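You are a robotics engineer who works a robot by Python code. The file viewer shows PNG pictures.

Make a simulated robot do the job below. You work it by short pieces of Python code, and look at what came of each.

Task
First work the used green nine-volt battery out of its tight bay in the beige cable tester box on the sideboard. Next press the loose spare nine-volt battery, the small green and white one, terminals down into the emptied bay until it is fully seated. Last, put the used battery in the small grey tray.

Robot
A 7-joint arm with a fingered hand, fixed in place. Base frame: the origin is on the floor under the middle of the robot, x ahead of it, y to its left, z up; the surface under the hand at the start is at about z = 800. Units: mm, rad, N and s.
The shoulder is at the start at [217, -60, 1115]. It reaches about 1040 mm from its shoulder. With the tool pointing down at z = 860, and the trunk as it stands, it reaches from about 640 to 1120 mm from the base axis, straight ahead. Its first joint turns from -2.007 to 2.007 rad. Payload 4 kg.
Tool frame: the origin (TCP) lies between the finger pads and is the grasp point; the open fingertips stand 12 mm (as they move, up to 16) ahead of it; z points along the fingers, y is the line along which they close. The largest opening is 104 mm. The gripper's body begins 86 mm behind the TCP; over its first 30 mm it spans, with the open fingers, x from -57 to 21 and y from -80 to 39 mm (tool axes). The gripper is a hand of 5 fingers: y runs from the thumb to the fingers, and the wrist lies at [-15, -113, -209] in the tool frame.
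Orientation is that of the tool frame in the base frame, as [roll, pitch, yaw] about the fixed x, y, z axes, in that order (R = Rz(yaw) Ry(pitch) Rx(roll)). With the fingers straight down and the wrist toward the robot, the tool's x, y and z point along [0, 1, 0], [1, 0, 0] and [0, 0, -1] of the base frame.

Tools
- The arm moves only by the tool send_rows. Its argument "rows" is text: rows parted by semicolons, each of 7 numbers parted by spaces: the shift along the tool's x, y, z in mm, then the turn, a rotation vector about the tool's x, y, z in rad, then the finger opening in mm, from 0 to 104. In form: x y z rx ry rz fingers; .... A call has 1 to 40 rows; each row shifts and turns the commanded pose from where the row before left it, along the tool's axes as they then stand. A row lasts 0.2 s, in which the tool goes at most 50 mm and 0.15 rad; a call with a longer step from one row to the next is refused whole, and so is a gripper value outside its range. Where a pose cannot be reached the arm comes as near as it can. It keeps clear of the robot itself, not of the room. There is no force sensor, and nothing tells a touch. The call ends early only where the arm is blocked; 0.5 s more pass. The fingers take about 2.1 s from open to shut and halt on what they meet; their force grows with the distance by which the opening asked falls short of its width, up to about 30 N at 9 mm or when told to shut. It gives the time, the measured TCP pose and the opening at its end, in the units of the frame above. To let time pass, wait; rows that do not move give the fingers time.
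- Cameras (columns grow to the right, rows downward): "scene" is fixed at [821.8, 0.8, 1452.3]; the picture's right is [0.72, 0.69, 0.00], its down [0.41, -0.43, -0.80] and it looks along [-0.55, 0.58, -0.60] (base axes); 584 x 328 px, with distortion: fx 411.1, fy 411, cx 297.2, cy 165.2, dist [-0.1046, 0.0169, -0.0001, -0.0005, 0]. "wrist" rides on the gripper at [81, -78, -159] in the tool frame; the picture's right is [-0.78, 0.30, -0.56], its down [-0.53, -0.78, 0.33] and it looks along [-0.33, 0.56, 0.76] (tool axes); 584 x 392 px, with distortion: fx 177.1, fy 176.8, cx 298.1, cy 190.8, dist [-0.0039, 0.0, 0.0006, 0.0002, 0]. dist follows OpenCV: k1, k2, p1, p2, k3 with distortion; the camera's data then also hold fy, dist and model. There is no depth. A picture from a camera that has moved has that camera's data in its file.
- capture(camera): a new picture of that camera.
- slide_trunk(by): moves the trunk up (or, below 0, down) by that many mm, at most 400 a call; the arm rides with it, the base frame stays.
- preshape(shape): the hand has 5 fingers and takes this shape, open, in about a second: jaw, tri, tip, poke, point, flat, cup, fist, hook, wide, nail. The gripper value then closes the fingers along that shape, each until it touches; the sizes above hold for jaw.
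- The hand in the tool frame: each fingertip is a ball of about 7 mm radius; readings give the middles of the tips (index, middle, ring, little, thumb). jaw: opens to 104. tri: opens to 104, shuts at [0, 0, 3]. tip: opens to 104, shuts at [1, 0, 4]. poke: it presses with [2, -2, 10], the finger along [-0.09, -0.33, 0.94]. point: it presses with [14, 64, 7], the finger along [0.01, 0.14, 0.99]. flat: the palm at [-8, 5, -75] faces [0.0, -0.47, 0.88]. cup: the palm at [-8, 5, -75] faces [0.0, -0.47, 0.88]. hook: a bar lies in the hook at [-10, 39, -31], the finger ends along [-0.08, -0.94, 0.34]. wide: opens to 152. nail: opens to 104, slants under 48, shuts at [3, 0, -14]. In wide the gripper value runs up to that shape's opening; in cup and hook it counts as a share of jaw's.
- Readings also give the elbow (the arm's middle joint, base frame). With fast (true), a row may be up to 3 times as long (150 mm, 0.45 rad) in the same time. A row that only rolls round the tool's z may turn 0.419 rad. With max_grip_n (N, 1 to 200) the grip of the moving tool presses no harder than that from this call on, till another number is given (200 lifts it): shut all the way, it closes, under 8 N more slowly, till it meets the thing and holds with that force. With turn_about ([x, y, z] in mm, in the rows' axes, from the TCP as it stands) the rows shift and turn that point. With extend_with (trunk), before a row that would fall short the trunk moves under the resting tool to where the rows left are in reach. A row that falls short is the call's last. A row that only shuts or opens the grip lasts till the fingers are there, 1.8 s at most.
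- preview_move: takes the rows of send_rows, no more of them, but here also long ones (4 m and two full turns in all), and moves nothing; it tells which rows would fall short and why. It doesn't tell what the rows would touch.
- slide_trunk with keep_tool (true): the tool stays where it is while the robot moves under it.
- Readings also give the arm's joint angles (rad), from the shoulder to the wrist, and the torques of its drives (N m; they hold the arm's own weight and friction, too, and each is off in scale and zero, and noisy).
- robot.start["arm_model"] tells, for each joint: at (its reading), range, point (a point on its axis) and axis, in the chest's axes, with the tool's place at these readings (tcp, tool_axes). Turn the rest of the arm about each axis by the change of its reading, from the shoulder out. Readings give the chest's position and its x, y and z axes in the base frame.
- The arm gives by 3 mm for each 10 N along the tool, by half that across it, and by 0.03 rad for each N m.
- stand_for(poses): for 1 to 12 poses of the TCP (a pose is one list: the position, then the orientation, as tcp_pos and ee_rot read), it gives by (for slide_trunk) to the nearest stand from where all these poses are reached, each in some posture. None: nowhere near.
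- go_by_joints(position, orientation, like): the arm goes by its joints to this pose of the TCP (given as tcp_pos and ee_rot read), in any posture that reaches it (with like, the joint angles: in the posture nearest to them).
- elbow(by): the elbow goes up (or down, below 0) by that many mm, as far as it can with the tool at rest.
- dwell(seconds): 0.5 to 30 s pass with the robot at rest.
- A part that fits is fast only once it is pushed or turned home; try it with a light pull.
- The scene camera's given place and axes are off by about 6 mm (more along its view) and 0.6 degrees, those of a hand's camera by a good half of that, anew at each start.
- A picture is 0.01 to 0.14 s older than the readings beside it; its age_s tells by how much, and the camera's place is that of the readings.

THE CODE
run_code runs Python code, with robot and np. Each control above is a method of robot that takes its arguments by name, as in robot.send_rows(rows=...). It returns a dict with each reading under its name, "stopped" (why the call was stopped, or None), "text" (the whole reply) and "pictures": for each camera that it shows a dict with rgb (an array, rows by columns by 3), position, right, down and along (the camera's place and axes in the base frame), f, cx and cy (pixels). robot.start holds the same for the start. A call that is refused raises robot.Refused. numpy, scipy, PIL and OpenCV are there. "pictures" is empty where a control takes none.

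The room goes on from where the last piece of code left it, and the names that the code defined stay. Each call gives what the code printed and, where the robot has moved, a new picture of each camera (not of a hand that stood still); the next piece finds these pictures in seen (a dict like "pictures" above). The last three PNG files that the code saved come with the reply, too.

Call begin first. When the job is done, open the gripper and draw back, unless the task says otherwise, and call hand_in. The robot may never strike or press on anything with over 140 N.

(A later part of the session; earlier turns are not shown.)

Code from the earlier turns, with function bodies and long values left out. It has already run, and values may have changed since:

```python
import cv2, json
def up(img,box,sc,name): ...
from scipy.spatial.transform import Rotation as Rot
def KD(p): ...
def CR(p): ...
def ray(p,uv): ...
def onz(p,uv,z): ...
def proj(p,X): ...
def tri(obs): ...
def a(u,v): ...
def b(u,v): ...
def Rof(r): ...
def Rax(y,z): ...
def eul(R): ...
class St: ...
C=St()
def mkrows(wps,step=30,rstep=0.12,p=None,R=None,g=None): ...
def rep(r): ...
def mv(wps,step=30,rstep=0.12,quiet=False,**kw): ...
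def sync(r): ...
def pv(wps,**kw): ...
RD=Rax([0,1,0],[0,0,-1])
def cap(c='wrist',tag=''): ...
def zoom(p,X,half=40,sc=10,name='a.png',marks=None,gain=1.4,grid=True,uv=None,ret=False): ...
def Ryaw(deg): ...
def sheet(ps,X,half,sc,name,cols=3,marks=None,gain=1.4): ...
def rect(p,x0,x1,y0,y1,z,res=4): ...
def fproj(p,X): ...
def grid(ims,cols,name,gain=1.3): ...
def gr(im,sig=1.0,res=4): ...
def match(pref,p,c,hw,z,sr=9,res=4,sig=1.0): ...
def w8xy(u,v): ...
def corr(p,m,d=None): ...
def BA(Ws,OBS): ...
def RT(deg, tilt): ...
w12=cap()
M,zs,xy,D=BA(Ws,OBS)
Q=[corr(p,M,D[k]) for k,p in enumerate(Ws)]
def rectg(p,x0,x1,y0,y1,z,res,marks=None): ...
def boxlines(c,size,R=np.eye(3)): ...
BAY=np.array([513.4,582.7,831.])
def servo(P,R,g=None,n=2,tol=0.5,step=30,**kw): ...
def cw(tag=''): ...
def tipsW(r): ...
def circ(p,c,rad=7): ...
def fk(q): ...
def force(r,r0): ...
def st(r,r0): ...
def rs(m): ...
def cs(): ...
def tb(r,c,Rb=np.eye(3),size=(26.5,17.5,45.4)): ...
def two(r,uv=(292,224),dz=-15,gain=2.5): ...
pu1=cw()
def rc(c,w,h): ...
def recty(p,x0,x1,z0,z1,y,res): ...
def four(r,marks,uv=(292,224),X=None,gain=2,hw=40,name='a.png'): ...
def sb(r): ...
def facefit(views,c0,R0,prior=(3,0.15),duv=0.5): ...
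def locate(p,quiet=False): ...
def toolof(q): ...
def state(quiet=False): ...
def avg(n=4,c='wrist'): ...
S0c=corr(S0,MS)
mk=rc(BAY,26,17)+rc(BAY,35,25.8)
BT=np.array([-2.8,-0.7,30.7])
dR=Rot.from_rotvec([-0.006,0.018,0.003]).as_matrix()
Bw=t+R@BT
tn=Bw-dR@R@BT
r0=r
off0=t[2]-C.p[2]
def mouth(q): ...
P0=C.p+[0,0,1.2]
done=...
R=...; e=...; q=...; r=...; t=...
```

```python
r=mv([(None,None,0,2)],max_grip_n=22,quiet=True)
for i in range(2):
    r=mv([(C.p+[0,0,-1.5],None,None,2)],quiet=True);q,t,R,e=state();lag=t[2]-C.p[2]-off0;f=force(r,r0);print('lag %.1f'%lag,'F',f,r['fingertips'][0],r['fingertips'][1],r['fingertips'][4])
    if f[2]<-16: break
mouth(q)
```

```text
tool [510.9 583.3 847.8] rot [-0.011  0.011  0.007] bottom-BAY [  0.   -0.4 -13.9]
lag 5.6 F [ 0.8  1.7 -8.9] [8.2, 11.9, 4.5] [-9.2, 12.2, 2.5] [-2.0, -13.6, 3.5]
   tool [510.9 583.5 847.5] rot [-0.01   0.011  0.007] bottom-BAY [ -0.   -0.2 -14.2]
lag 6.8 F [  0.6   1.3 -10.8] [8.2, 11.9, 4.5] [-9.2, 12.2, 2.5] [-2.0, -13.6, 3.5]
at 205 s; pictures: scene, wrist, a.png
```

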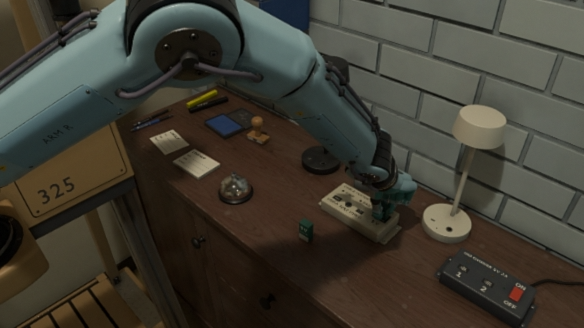

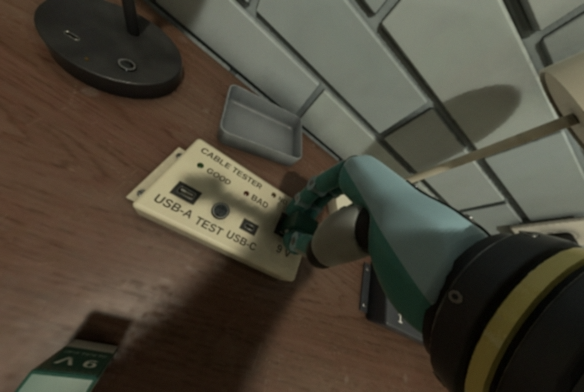

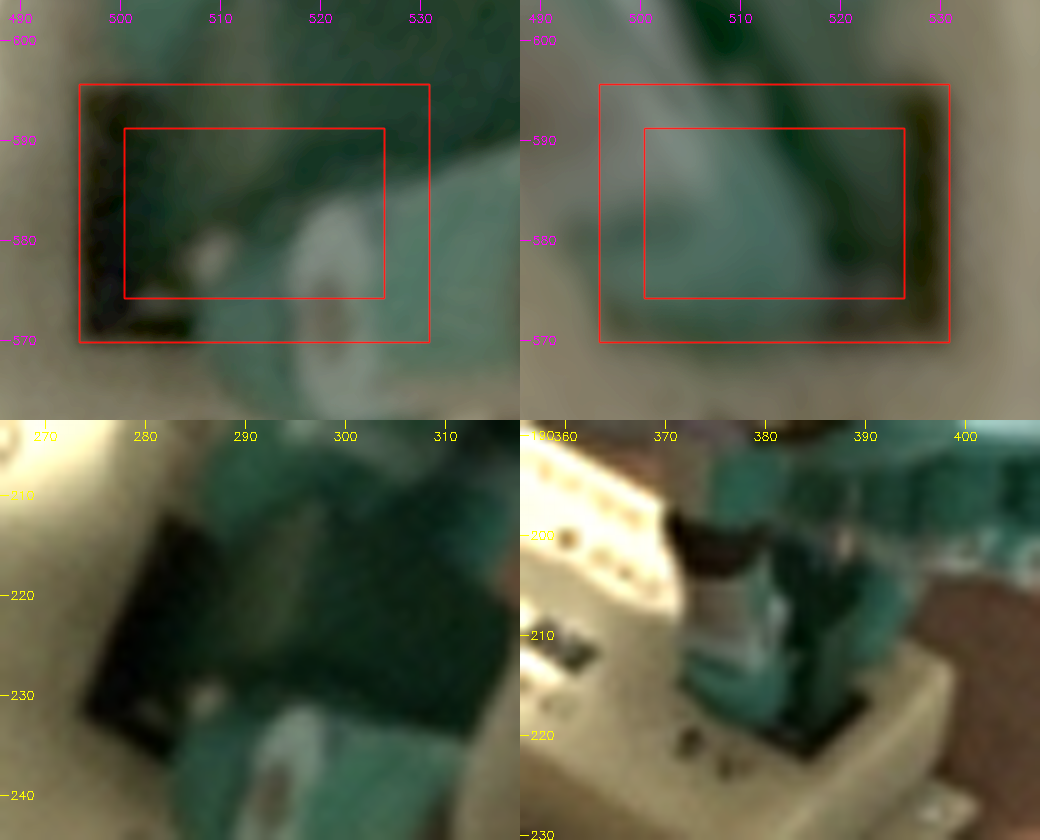

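```python
r=mv([(C.p+[0,0,6],None,None,3)],max_grip_n=10);q,t,R,e=state()
r=mv([(None,None,46),(None,None,46,2)])
r=mv([(C.p+[0,0,55],None,None,4)])
r=mv([((540,580,915),RT(90,35),60)],step=20);print(r['joint angles'],r['elbow'])
qn=locate(avg());sn=avg(c='scene')
q12=locate(corr(w12,M))
def front(p): 
    im=recty(p,492,535,822,870,574,12);return np.clip(255*(im/255.)**0.7*1.3,0,255).astype(np.uint8)
ims=[front(p) for p in (q12,qn,S0c,sn)]
for im in ims:
    for z in (831,840,850,860): cv2.line(im,(0,int((870-z)*12)),(515,int((870-z)*12)),(255,0,0),1)
grid(ims,2,'a.png',1)
```

```text
t 205.9 pos [512.4, 584.4, 847.8] err [-1.4 -1.6  4.8] rerr [-0.004 -0.001  0.01 ] w 12.8 stop None
   tool [511.1 583.4 848.5] rot [-0.011  0.008  0.007] bottom-BAY [  0.2  -0.3 -13.2]
t 207.9 pos [511.2, 583.8, 846.3] err [-2.6 -2.2  3.3] rerr [-0.004 -0.001  0.01 ] w 46.9 stop None
t 209.3 pos [512.0, 583.8, 901.6] err [-1.8 -2.2  3.6] rerr [-0.004 -0.001  0.01 ] w 47.0 stop None
t 211.7 pos [537.0, 577.1, 918.6] err [-3.  -2.9  3.6] rerr [-0.006  0.002  0.004] w 58.4 stop None
[-0.093, 1.443, 1.251, 1.85, 0.033, -0.321, -1.454] [636.9, 17.5, 1150.3]
n 9 d [-0.  -0.6  0. ] [-0.    -0.001  0.001] rms 0.07
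n 9 d [-0.2 -1.4  0.6] [-0.    -0.001  0.002] rms 0.08
at 212 s; pictures: scene, wrist, a.png
```

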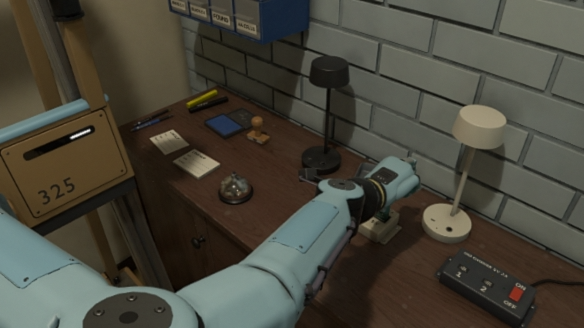

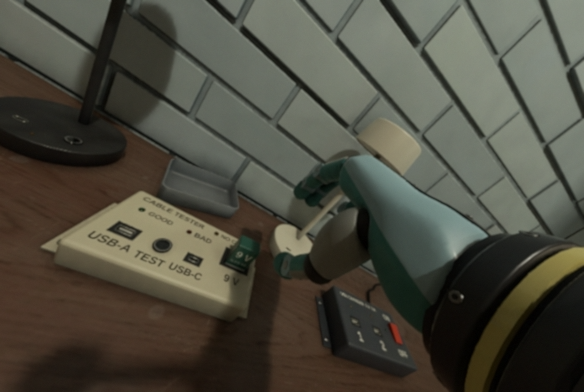

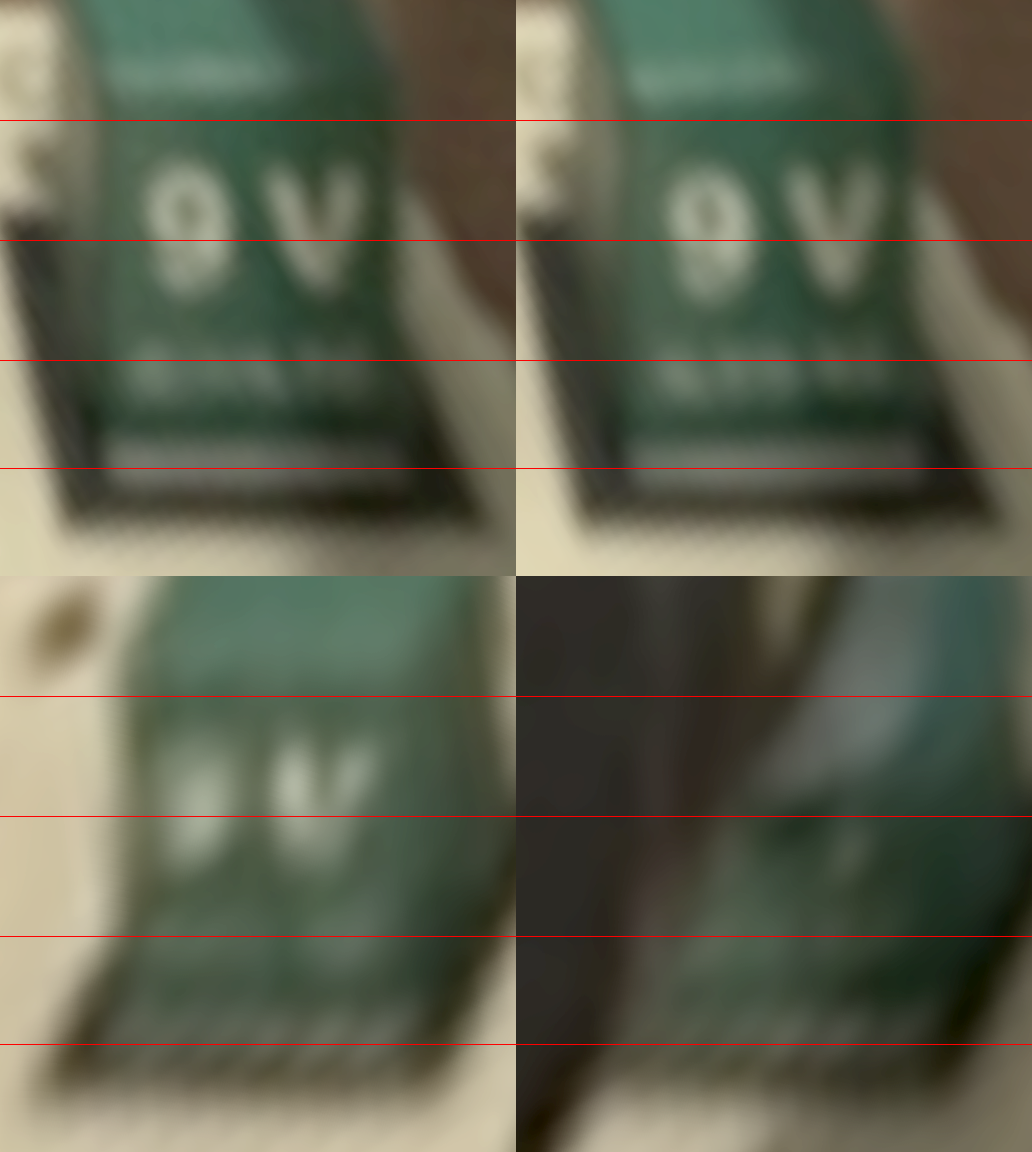

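```python
r=mv([((500,560,950),RD,60),((440,600,930),RD,60)],step=25);print(r['joint angles'],r['elbow'])
pt2=locate(cw())
vs=[pt2,Q[10],Q[11],Q[0],Q[2],Q[12]]
grid([rectg(p,345,510,615,775,822,3.3) for p in vs],3,'a.png',1.2)
```

```text
t 214.6 pos [437.9, 597.9, 933.9] err [-2.1 -2.1  3.9] rerr [-0.004  0.004  0.001] w 58.4 stop None
[-0.979, 0.747, 0.26, 1.684, 0.586, 0.168, -1.002] [384.2, 206.3, 1397.3]
n 6 d [-0.5 -0.2  1.1] [0. 0. 0.] rms 0.08
at 215 s; pictures: scene, wrist, a.png
```

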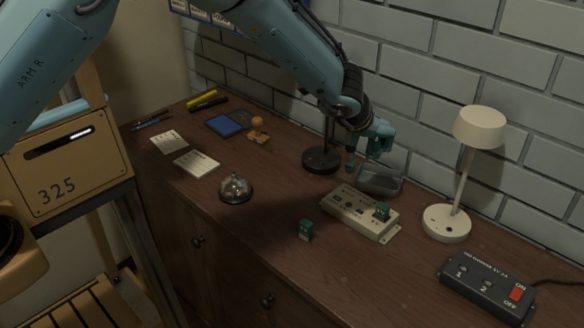

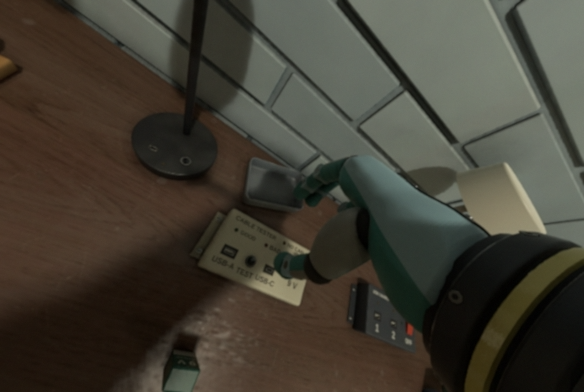

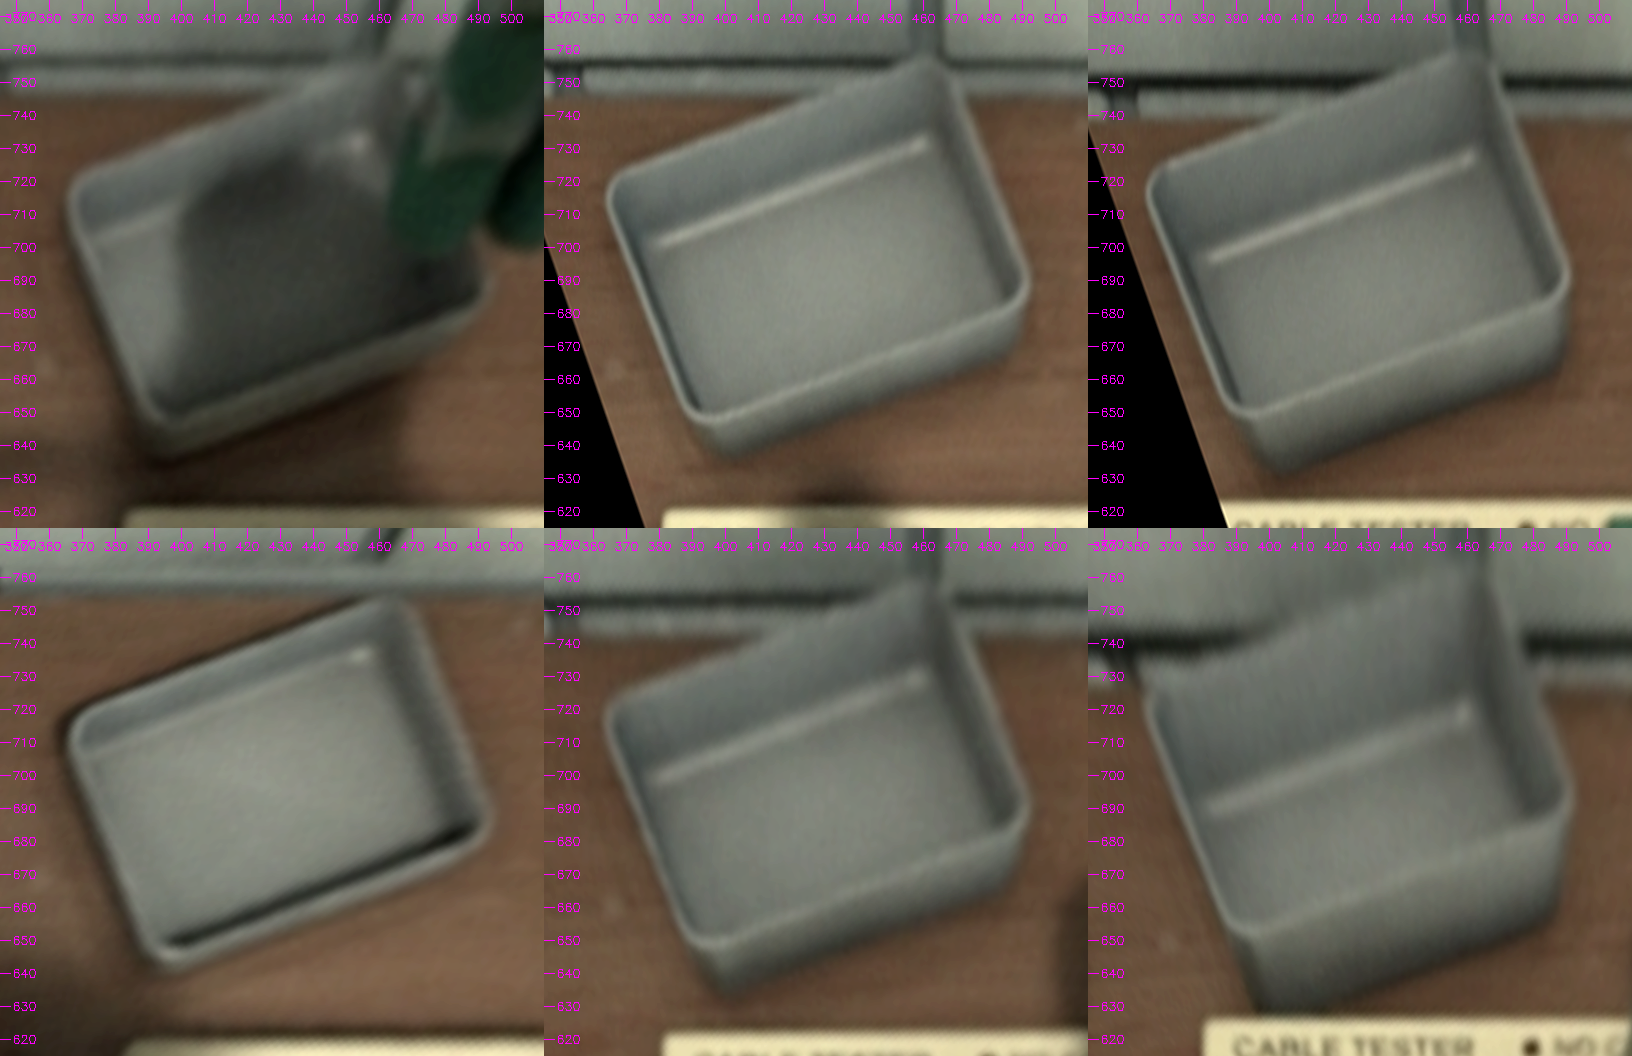

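```python
def RH(head,tilt): return Rot.from_euler('z',head-180,degrees=True).as_matrix()@RT(180,tilt)
RK=RT(0,55);RL=RH(176,27)
print('shade',tri([(S0c,(482,113)),(Q[0],(195,20))]),'wrist at place',np.array([429,693,815])+RL@[-15,-113,-209],'cam',np.array([429,693,815])+RL@[81,-78,-159])
wp=[((480,500,950),Ryaw(45),None),((460,450,920),RT(0,20),None),((420,430,890),RK,None),((420,444,836),None,None),((420,450,920),None,None),((470,500,960),RT(90,35),None),((430,560,950),RL,None),((429,693,880),None,None),((429,693,815),None,None)]
pv(wp)
r=mv(wp[:1],step=25);pu3=cw()
r=robot.preshape(shape='tip');C.g=104
r=mv([(wp[1][0],wp[1][1],50)],step=25,max_grip_n=30);pu4=cw()
r=mv(wp[2:3],step=20);pu5=cw();print(r['joint angles'],r['elbow'])
UC=np.array([420.6,446.3,826.])
grid([rectg(p,396,446,421,471,848.3,10,marks=rc(UC,26,17)) for p in (pu1,pu4,pu5)],3,'a.png',1.3)
```

```text
shade (array([ 620.042,  704.41 , 1077.877]), [0.7, 0.7]) wrist at place [ 536.038  603.797 1008.03 ] cam [496.74  543.555 919.897]
every row is in reach
fingertips at the last pose, as now bent (base frame): [[389.0, 686.0, 811.0], [390.0, 702.0, 819.0], [433.0, 685.0, 879.0], [435.0, 693.0, 890.0], [463.0, 689.0, 815.0]]
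t 217.3 pos [476.8, 496.7, 953.7] err [-3.2 -3.3  3.7] rerr [0.002 0.007 0.002] w 58.4 stop None
t 220.5 pos [458.6, 447.2, 922.7] err [-1.4 -2.8  2.7] rerr [ 0.002 -0.001  0.006] w 50.3 stop None
t 222.2 pos [418.7, 427.5, 895.5] err [-1.3 -2.5  5.5] rerr [-0.002  0.003  0.003] w 50.5 stop None
[-0.956, 0.833, 0.356, 2.489, 0.459, -1.332, 0.984] [402.0, 224.3, 1369.1]
at 222 s; pictures: scene, wrist, a.png
```

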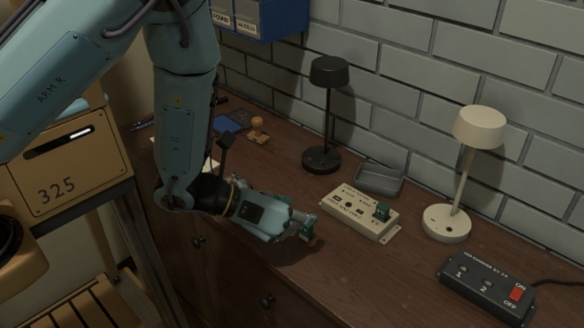

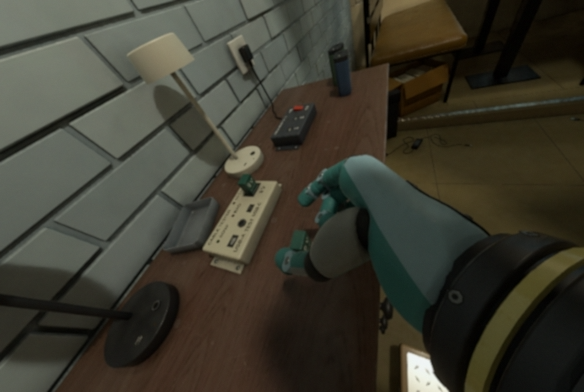

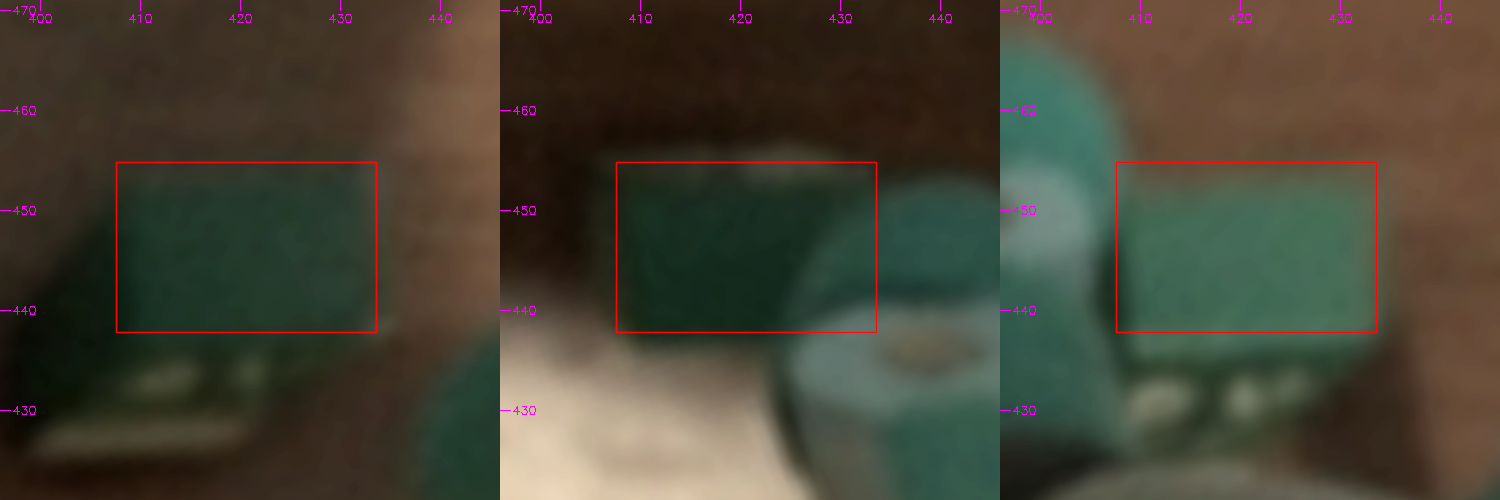

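```python
UC=np.array([421.6,444.7,826.]);Rz3=Rot.from_euler('z',3,degrees=True).as_matrix();RK=Rz3@RT(0,55)
sync(r)
r=mv([((421.7,441.8,872),RK,50)],step=12);r=servo((421.7,441.8,868),RK,None,n=1)
r=mv([((421.7,441.8,848),None,None)],step=7);r0=r
r=mv([((421.7,441.8,837),None,None)],step=5);print(force(r,r0),tipsW(r)[[0,4]].round(1),r['joint angles'])
_=four(r,boxlines(UC,(26,17,44.5),Rz3),uv=(296,226),X=UC+[0,0,10],gain=1.8)
```

```text
t 223.2 pos [422.1, 440.2, 868.4] err [ 0.4 -1.6 -3.6] rerr [0.001 0.004 0.004] w 50.5 stop None
t 224.4 pos [421.9, 440.2, 866.9] err [ 0.2 -1.6 -1.1] rerr [-0.002 -0.002 -0.003] w 50.5 stop None
t 225.5 pos [421.2, 441.0, 847.0] err [-0.5 -0.8 -1. ] rerr [-0.004 -0.002 -0.005] w 50.5 stop None
t 226.4 pos [420.9, 439.5, 836.0] err [-0.8 -2.3 -1. ] rerr [-0.004 -0.002 -0.005] w 50.5 stop None
[ 0.4  1.  -0.3] [[452.6 444.  833.7]
 [388.3 441.2 834.3]] [-0.977, 0.995, 0.298, 2.395, 0.36, -1.386, 0.991]
at 226 s; pictures: scene, wrist, a.png
```

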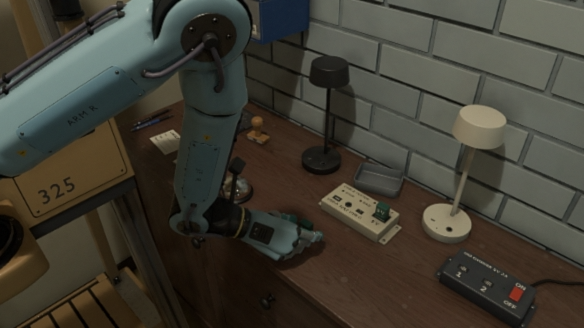

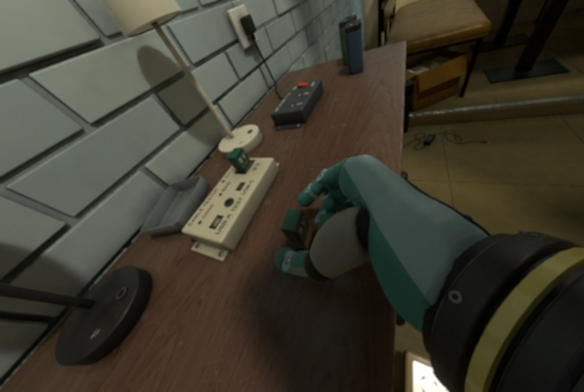

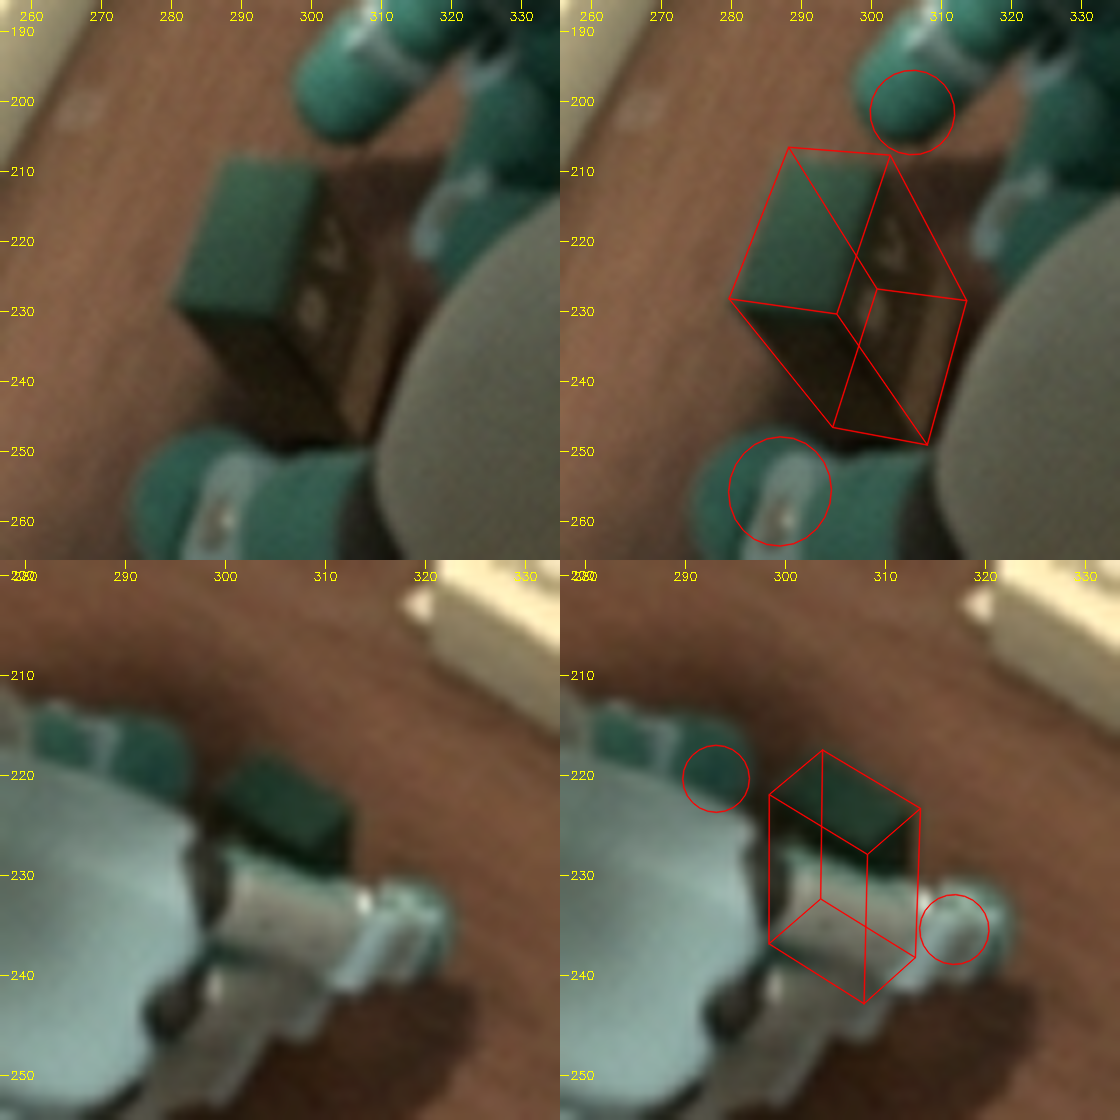

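```python
r=mv([(C.p+[0.3,1.3,0],None,None,2)])
r=mv([(None,None,32)])
r=mv([(None,None,0),(None,None,0,3)],max_grip_n=4);print(tipsW(r)[[0,4]])
r=mv([(None,None,0,3)],max_grip_n=11);print(tipsW(r)[[0,4]])
pk=cw();tk,Rk=toolof(pk);cbu=Rk.T@(UC-tk);Rbu=Rk.T@Rz3;print(cbu)
i1=zoom(pk,None,40,7,None,uv=(296,226),gain=2,ret=True)
ok=18<r['gripper_width']<27
if ok: r=mv([(C.p+[0,0,8],None,None,2),(C.p+[5,8,30],None,None,3)])
i2=zoom(cw(),None,40,7,None,uv=(296,226),gain=2,ret=True);grid([i1,i2],2,'a.png',1)
```

```text
t 227.1 pos [420.9, 442.5, 836.4] err [-1.1 -0.6 -0.6] rerr [-0.004 -0.002 -0.005] w 50.5 stop None
t 228.5 pos [420.8, 442.6, 836.4] err [-1.2 -0.5 -0.6] rerr [-0.004 -0.002 -0.005] w 29.4 stop None
t 229.9 pos [420.9, 442.6, 836.5] err [-1.1 -0.5 -0.5] rerr [-0.004 -0.002 -0.005] w 19.8 stop None
[[437.929 446.71  834.45 ]
 [400.632 443.628 834.934]]
t 230.7 pos [420.8, 442.6, 836.4] err [-1.2 -0.5 -0.6] rerr [-0.004 -0.002 -0.005] w 20.5 stop None
[[437.829 446.71  834.35 ]
 [401.987 444.63  834.424]]
[-9.443  0.579  8.662]
t 232.2 pos [426.1, 450.1, 866.0] err [-0.9 -1.  -1. ] rerr [-0.007 -0.002 -0.004] w 20.4 stop None
at 232 s; pictures: scene, wrist, a.png
```

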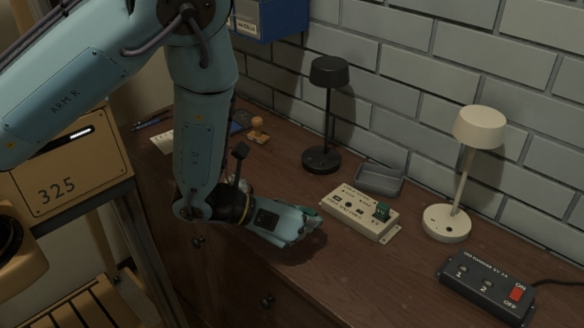

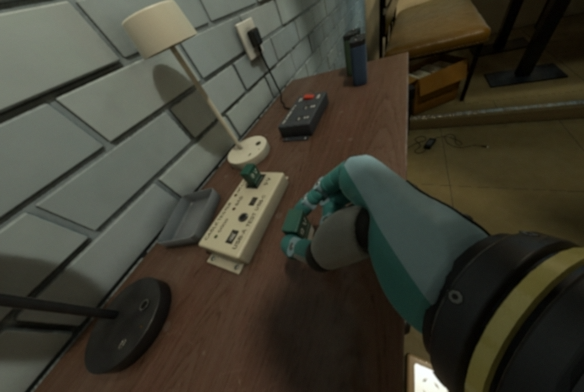

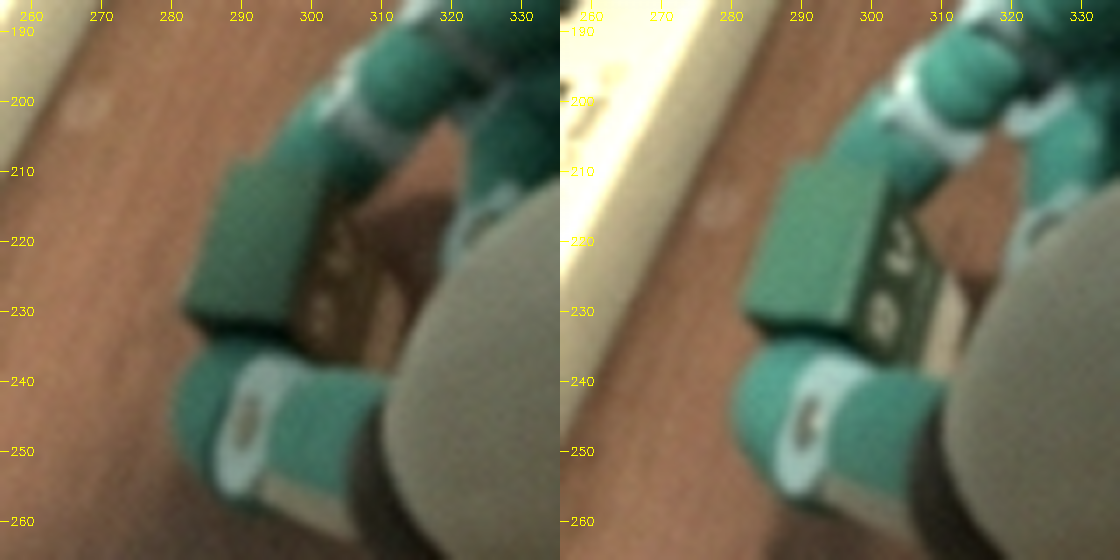

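```python
wp=[((435,470,925),RK,None),((470,500,960),RT(90,35),None),((420,550,950),RL,None),((420,630,910),None,None)]
pv(wp)
r=mv(wp[:2],step=20,rstep=0.1);print(r['joint angles'],r['elbow'])
r=mv(wp[2:],step=20,rstep=0.1);print(r['joint angles'],r['elbow'])
Rn=Rof(r);print('batt axes',(Rn@Rbu).round(2),'centre offset',(Rn@cbu).round(1))
def ub(r): return tb(r,cbu,Rbu,(26,17,44.5))
TRAY=np.array([429,698,827.]);Rt=Rot.from_euler('z',21,degrees=True).as_matrix()
rim=[[TRAY+Rt@[sx*53,sy*40,0] for sx,sy in((-1,-1),(1,-1),(1,1),(-1,1),(-1,-1))]]
_=four(r,ub(r)+rim,uv=(296,226),X=TRAY+[0,-20,30],gain=1.8,hw=70)
```

```text
every row is in reach
fingertips at the last pose, as now bent (base frame): [[402.0, 633.0, 906.0], [420.0, 610.0, 966.0], [423.0, 622.0, 979.0], [425.0, 630.0, 989.0], [438.0, 630.0, 907.0]]
t 236.7 pos [469.2, 498.8, 959.6] err [-0.8 -1.2 -0.4] rerr [-0.001 -0.003 -0.004] w 20.7 stop None
[-0.969, 0.672, -0.059, 2.197, -0.728, -1.066, 0.216] [386.0, 181.8, 1417.7]
t 241.3 pos [419.0, 630.1, 907.4] err [-1.   0.1 -2.6] rerr [-0.002  0.002 -0.002] w 20.7 stop None
[-1.211, 0.96, -0.195, 1.353, -2.009, -1.08, 0.314] [357.5, 285.5, 1321.7]
batt axes [[-1.   -0.01 -0.07]
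 [ 0.07 -0.15 -0.99]
 [-0.   -0.99  0.15]] centre offset [ 0.3 12.3 -3.5]
at 241 s; pictures: scene, wrist, a.png
```

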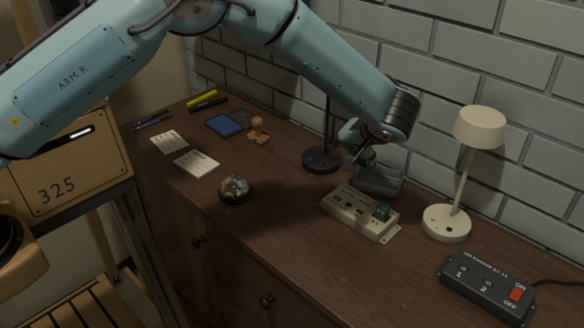

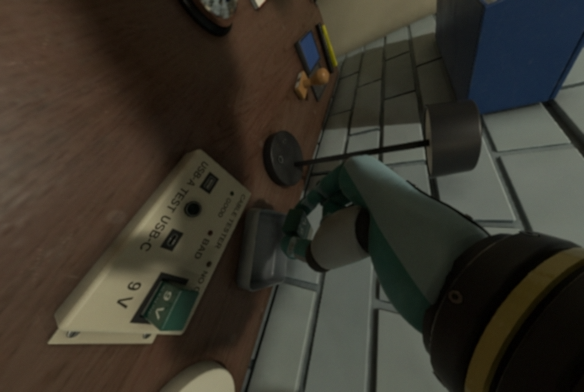

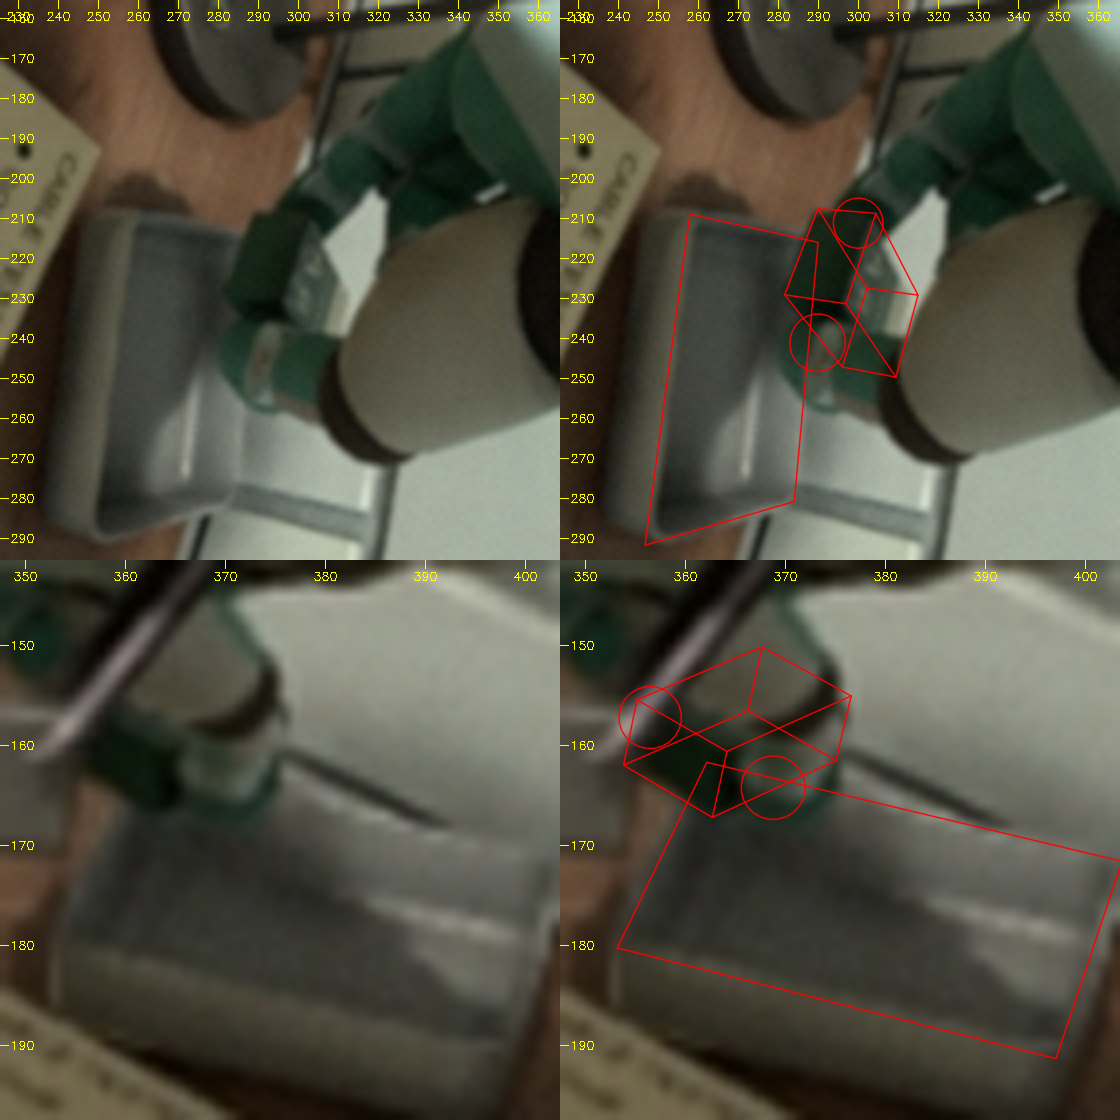

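```python
r=mv([((428,686,880),None,None)],step=12);print(r['joint angles'],r['elbow'])
r=mv([((428.5,686.5,850),None,None)],step=10)
r=mv([((428.5,686.5,830),None,None)],step=6);r0=r;print(r['joint angles'],r['elbow'])
_=four(r,ub(r)+rim,uv=(296,226),X=TRAY+[0,0,10],gain=1.8,hw=70)
```

```text
t 243.0 pos [427.9, 685.3, 876.8] err [-0.1 -0.7 -3.2] rerr [-0.002 -0.    -0.004] w 20.7 stop None
[-1.22, 1.127, -0.204, 1.077, -2.025, -1.121, 0.435] [363.4, 311.5, 1255.5]
t 244.2 pos [427.5, 686.8, 849.0] err [-1.   0.3 -1. ] rerr [ 0.002 -0.001 -0.002] w 20.7 stop None
t 245.5 pos [429.0, 686.0, 828.7] err [ 0.5 -0.5 -1.3] rerr [ 0.002 -0.001 -0.004] w 20.7 stop None
[-1.211, 1.208, -0.192, 1.047, -1.998, -1.087, 0.387] [370.5, 322.5, 1224.0]
at 246 s; pictures: scene, wrist, a.png
```

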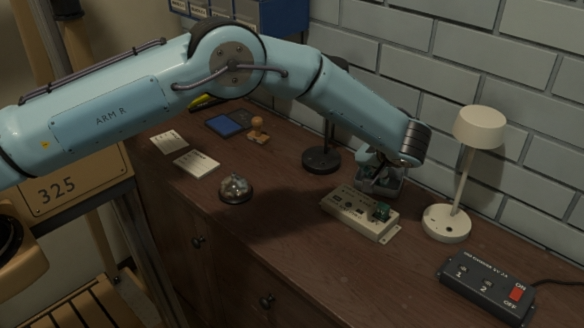

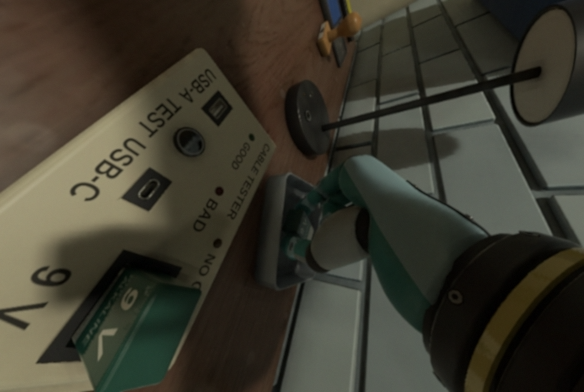

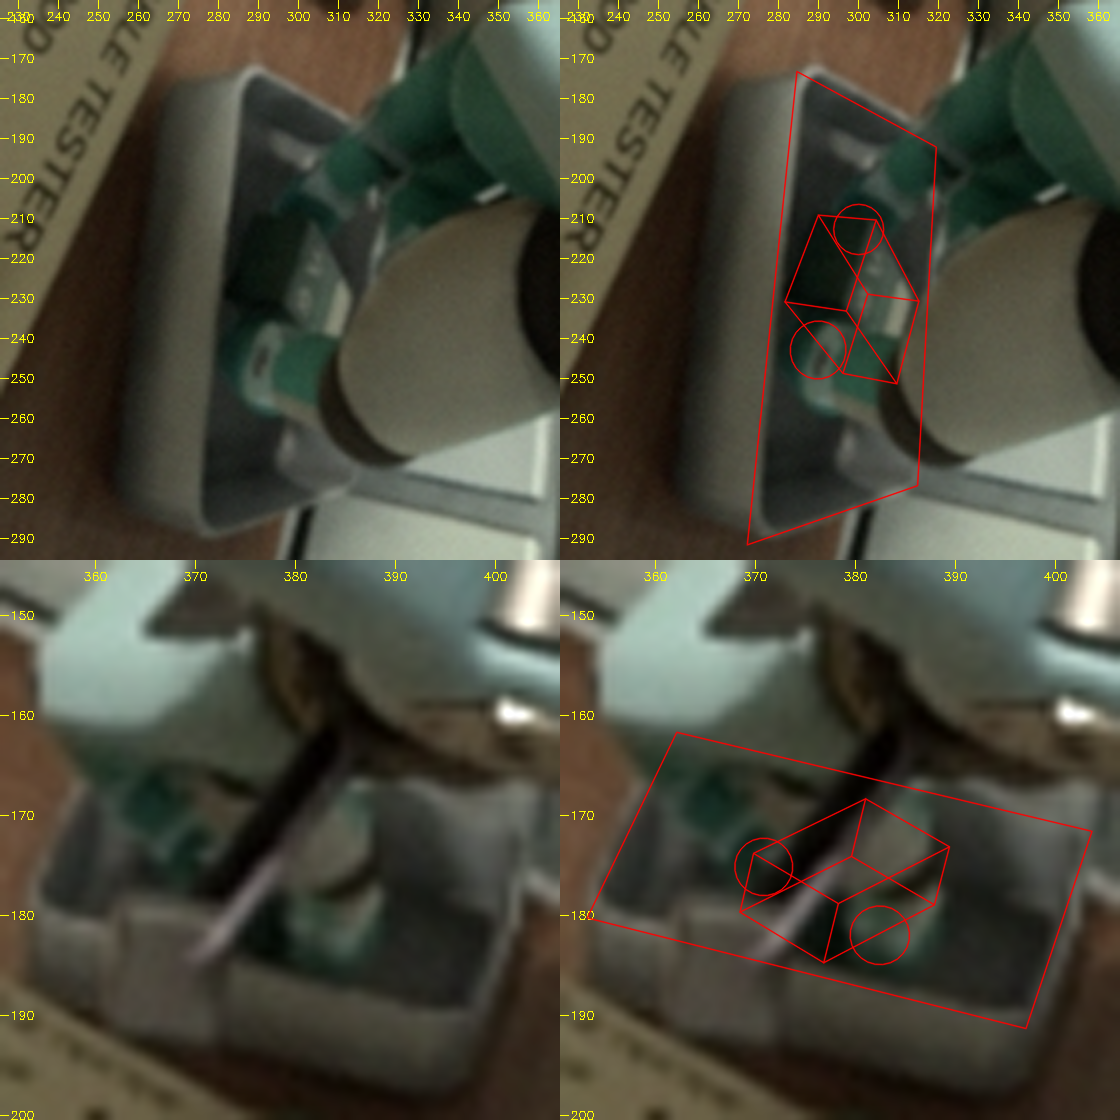

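```python
off=r['tcp_pos'][2]-C.p[2]
r=mv([(C.p+[0,0.5,-6],None,None,2)],max_grip_n=6);r0=r
for i in range(7):
    r=mv([(C.p+[0,0,-1.6],None,None,1)]);f=force(r,r0);print('    ',f)
    if r['tcp_pos'][2]-C.p[2]-off>2.3 or f[2]<-3.5: break
_=four(r,ub(r)+rim,uv=(296,226),X=TRAY+[0,0,10],gain=2.2,hw=56)
```

```text
t 246.4 pos [430.3, 686.2, 822.4] err [ 1.8 -0.8 -1.6] rerr [-0.003 -0.001 -0.004] w 19.2 stop None
t 246.9 pos [428.4, 686.4, 822.6] err [-0.1 -0.6  0.2] rerr [ 0.001 -0.001 -0.004] w 19.2 stop None
     [-0.4 -0.1  0.2]
t 247.4 pos [429.2, 687.0, 820.3] err [ 0.7  0.  -0.5] rerr [ 0.001 -0.001 -0.004] w 18.9 stop None
     [ 0.3 -0.8 -0.5]
t 248.0 pos [428.7, 686.9, 818.7] err [ 0.2 -0.1 -0.5] rerr [ 0.001  0.    -0.003] w 18.9 stop None
     [-0.2  1.2 -1.4]
t 248.4 pos [428.9, 686.6, 819.3] err [ 0.4 -0.4  1.7] rerr [ 0.001 -0.001 -0.004] w 18.9 stop None
     [-0.1  1.2 -1.6]
at 248 s; pictures: scene, wrist, a.png
```

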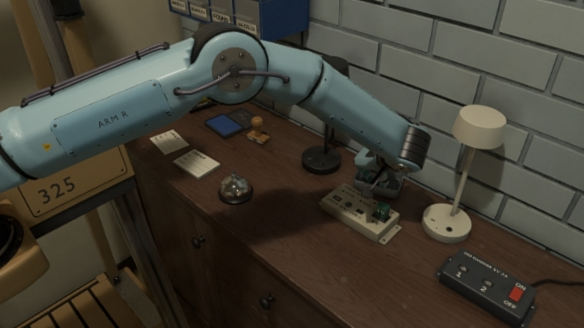

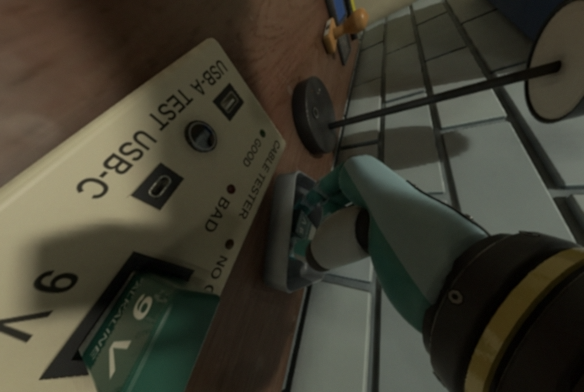

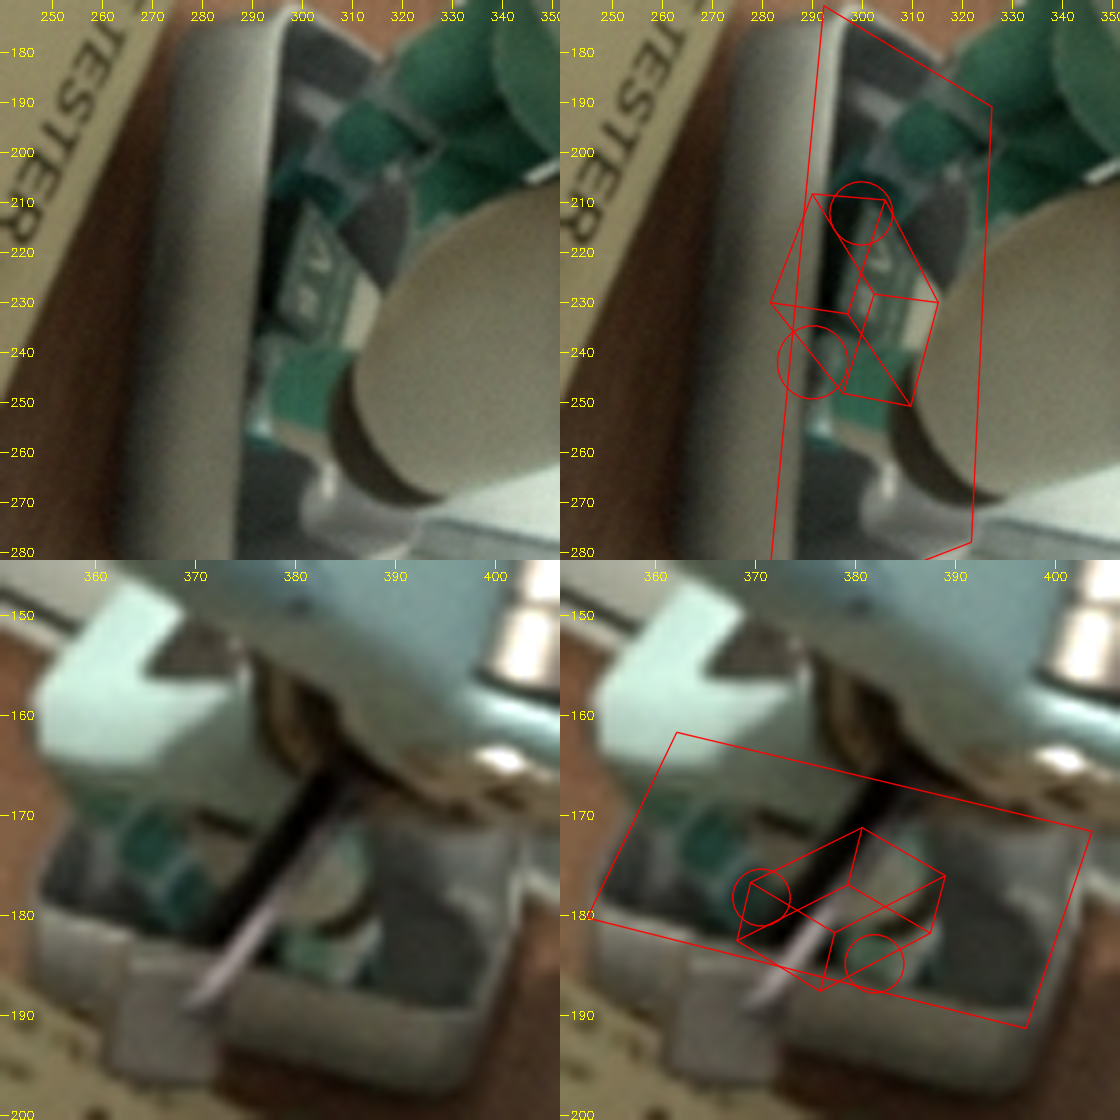

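```python
for i in range(3):
    r=mv([(C.p+[0,0,-1.4],None,None,1)],max_grip_n=3);f=force(r,r0);print('    ',f)
    if r['tcp_pos'][2]-C.p[2]-off>3.5 or f[2]<-4: break
ims=[zoom(cw(),None,40,7,None,uv=(300,226),gain=2.2,ret=True)]
r=mv([(C.p+[0,0,1.5],None,None,1)],quiet=True)
r=mv([(None,None,36),(None,None,36,4)],max_grip_n=10)
ims+=[zoom(cw(),None,40,7,None,uv=(300,226),gain=2.2,ret=True)]
r=mv([(C.p+[0,0,15],None,None,3),(C.p+[0,-5,65],None,None,4)])
ims+=[zoom(cw(),TRAY,40,7,None,gain=2.2,ret=True)]
grid(ims,3,'a.png',1)
```

```text
t 249.1 pos [427.8, 686.7, 816.9] err [-0.7 -0.3  0.7] rerr [ 0.001 -0.001 -0.002] w 21.0 stop None
     [ 0.3  1.8 -3.3]
t 249.8 pos [427.6, 686.9, 817.0] err [-0.9 -0.1  2.2] rerr [ 0.001  0.    -0.002] w 18.8 stop None
     [-0.1 -0.2 -4.6]
t 252.8 pos [428.1, 686.4, 816.5] err [-0.4 -0.6  0.2] rerr [ 0.001 -0.001 -0.004] w 35.6 stop None
t 254.8 pos [429.6, 680.9, 879.8] err [ 1.1 -1.1 -1.5] rerr [ 0.001 -0.001 -0.004] w 37.9 stop None
at 255 s; pictures: scene, wrist, a.png
```

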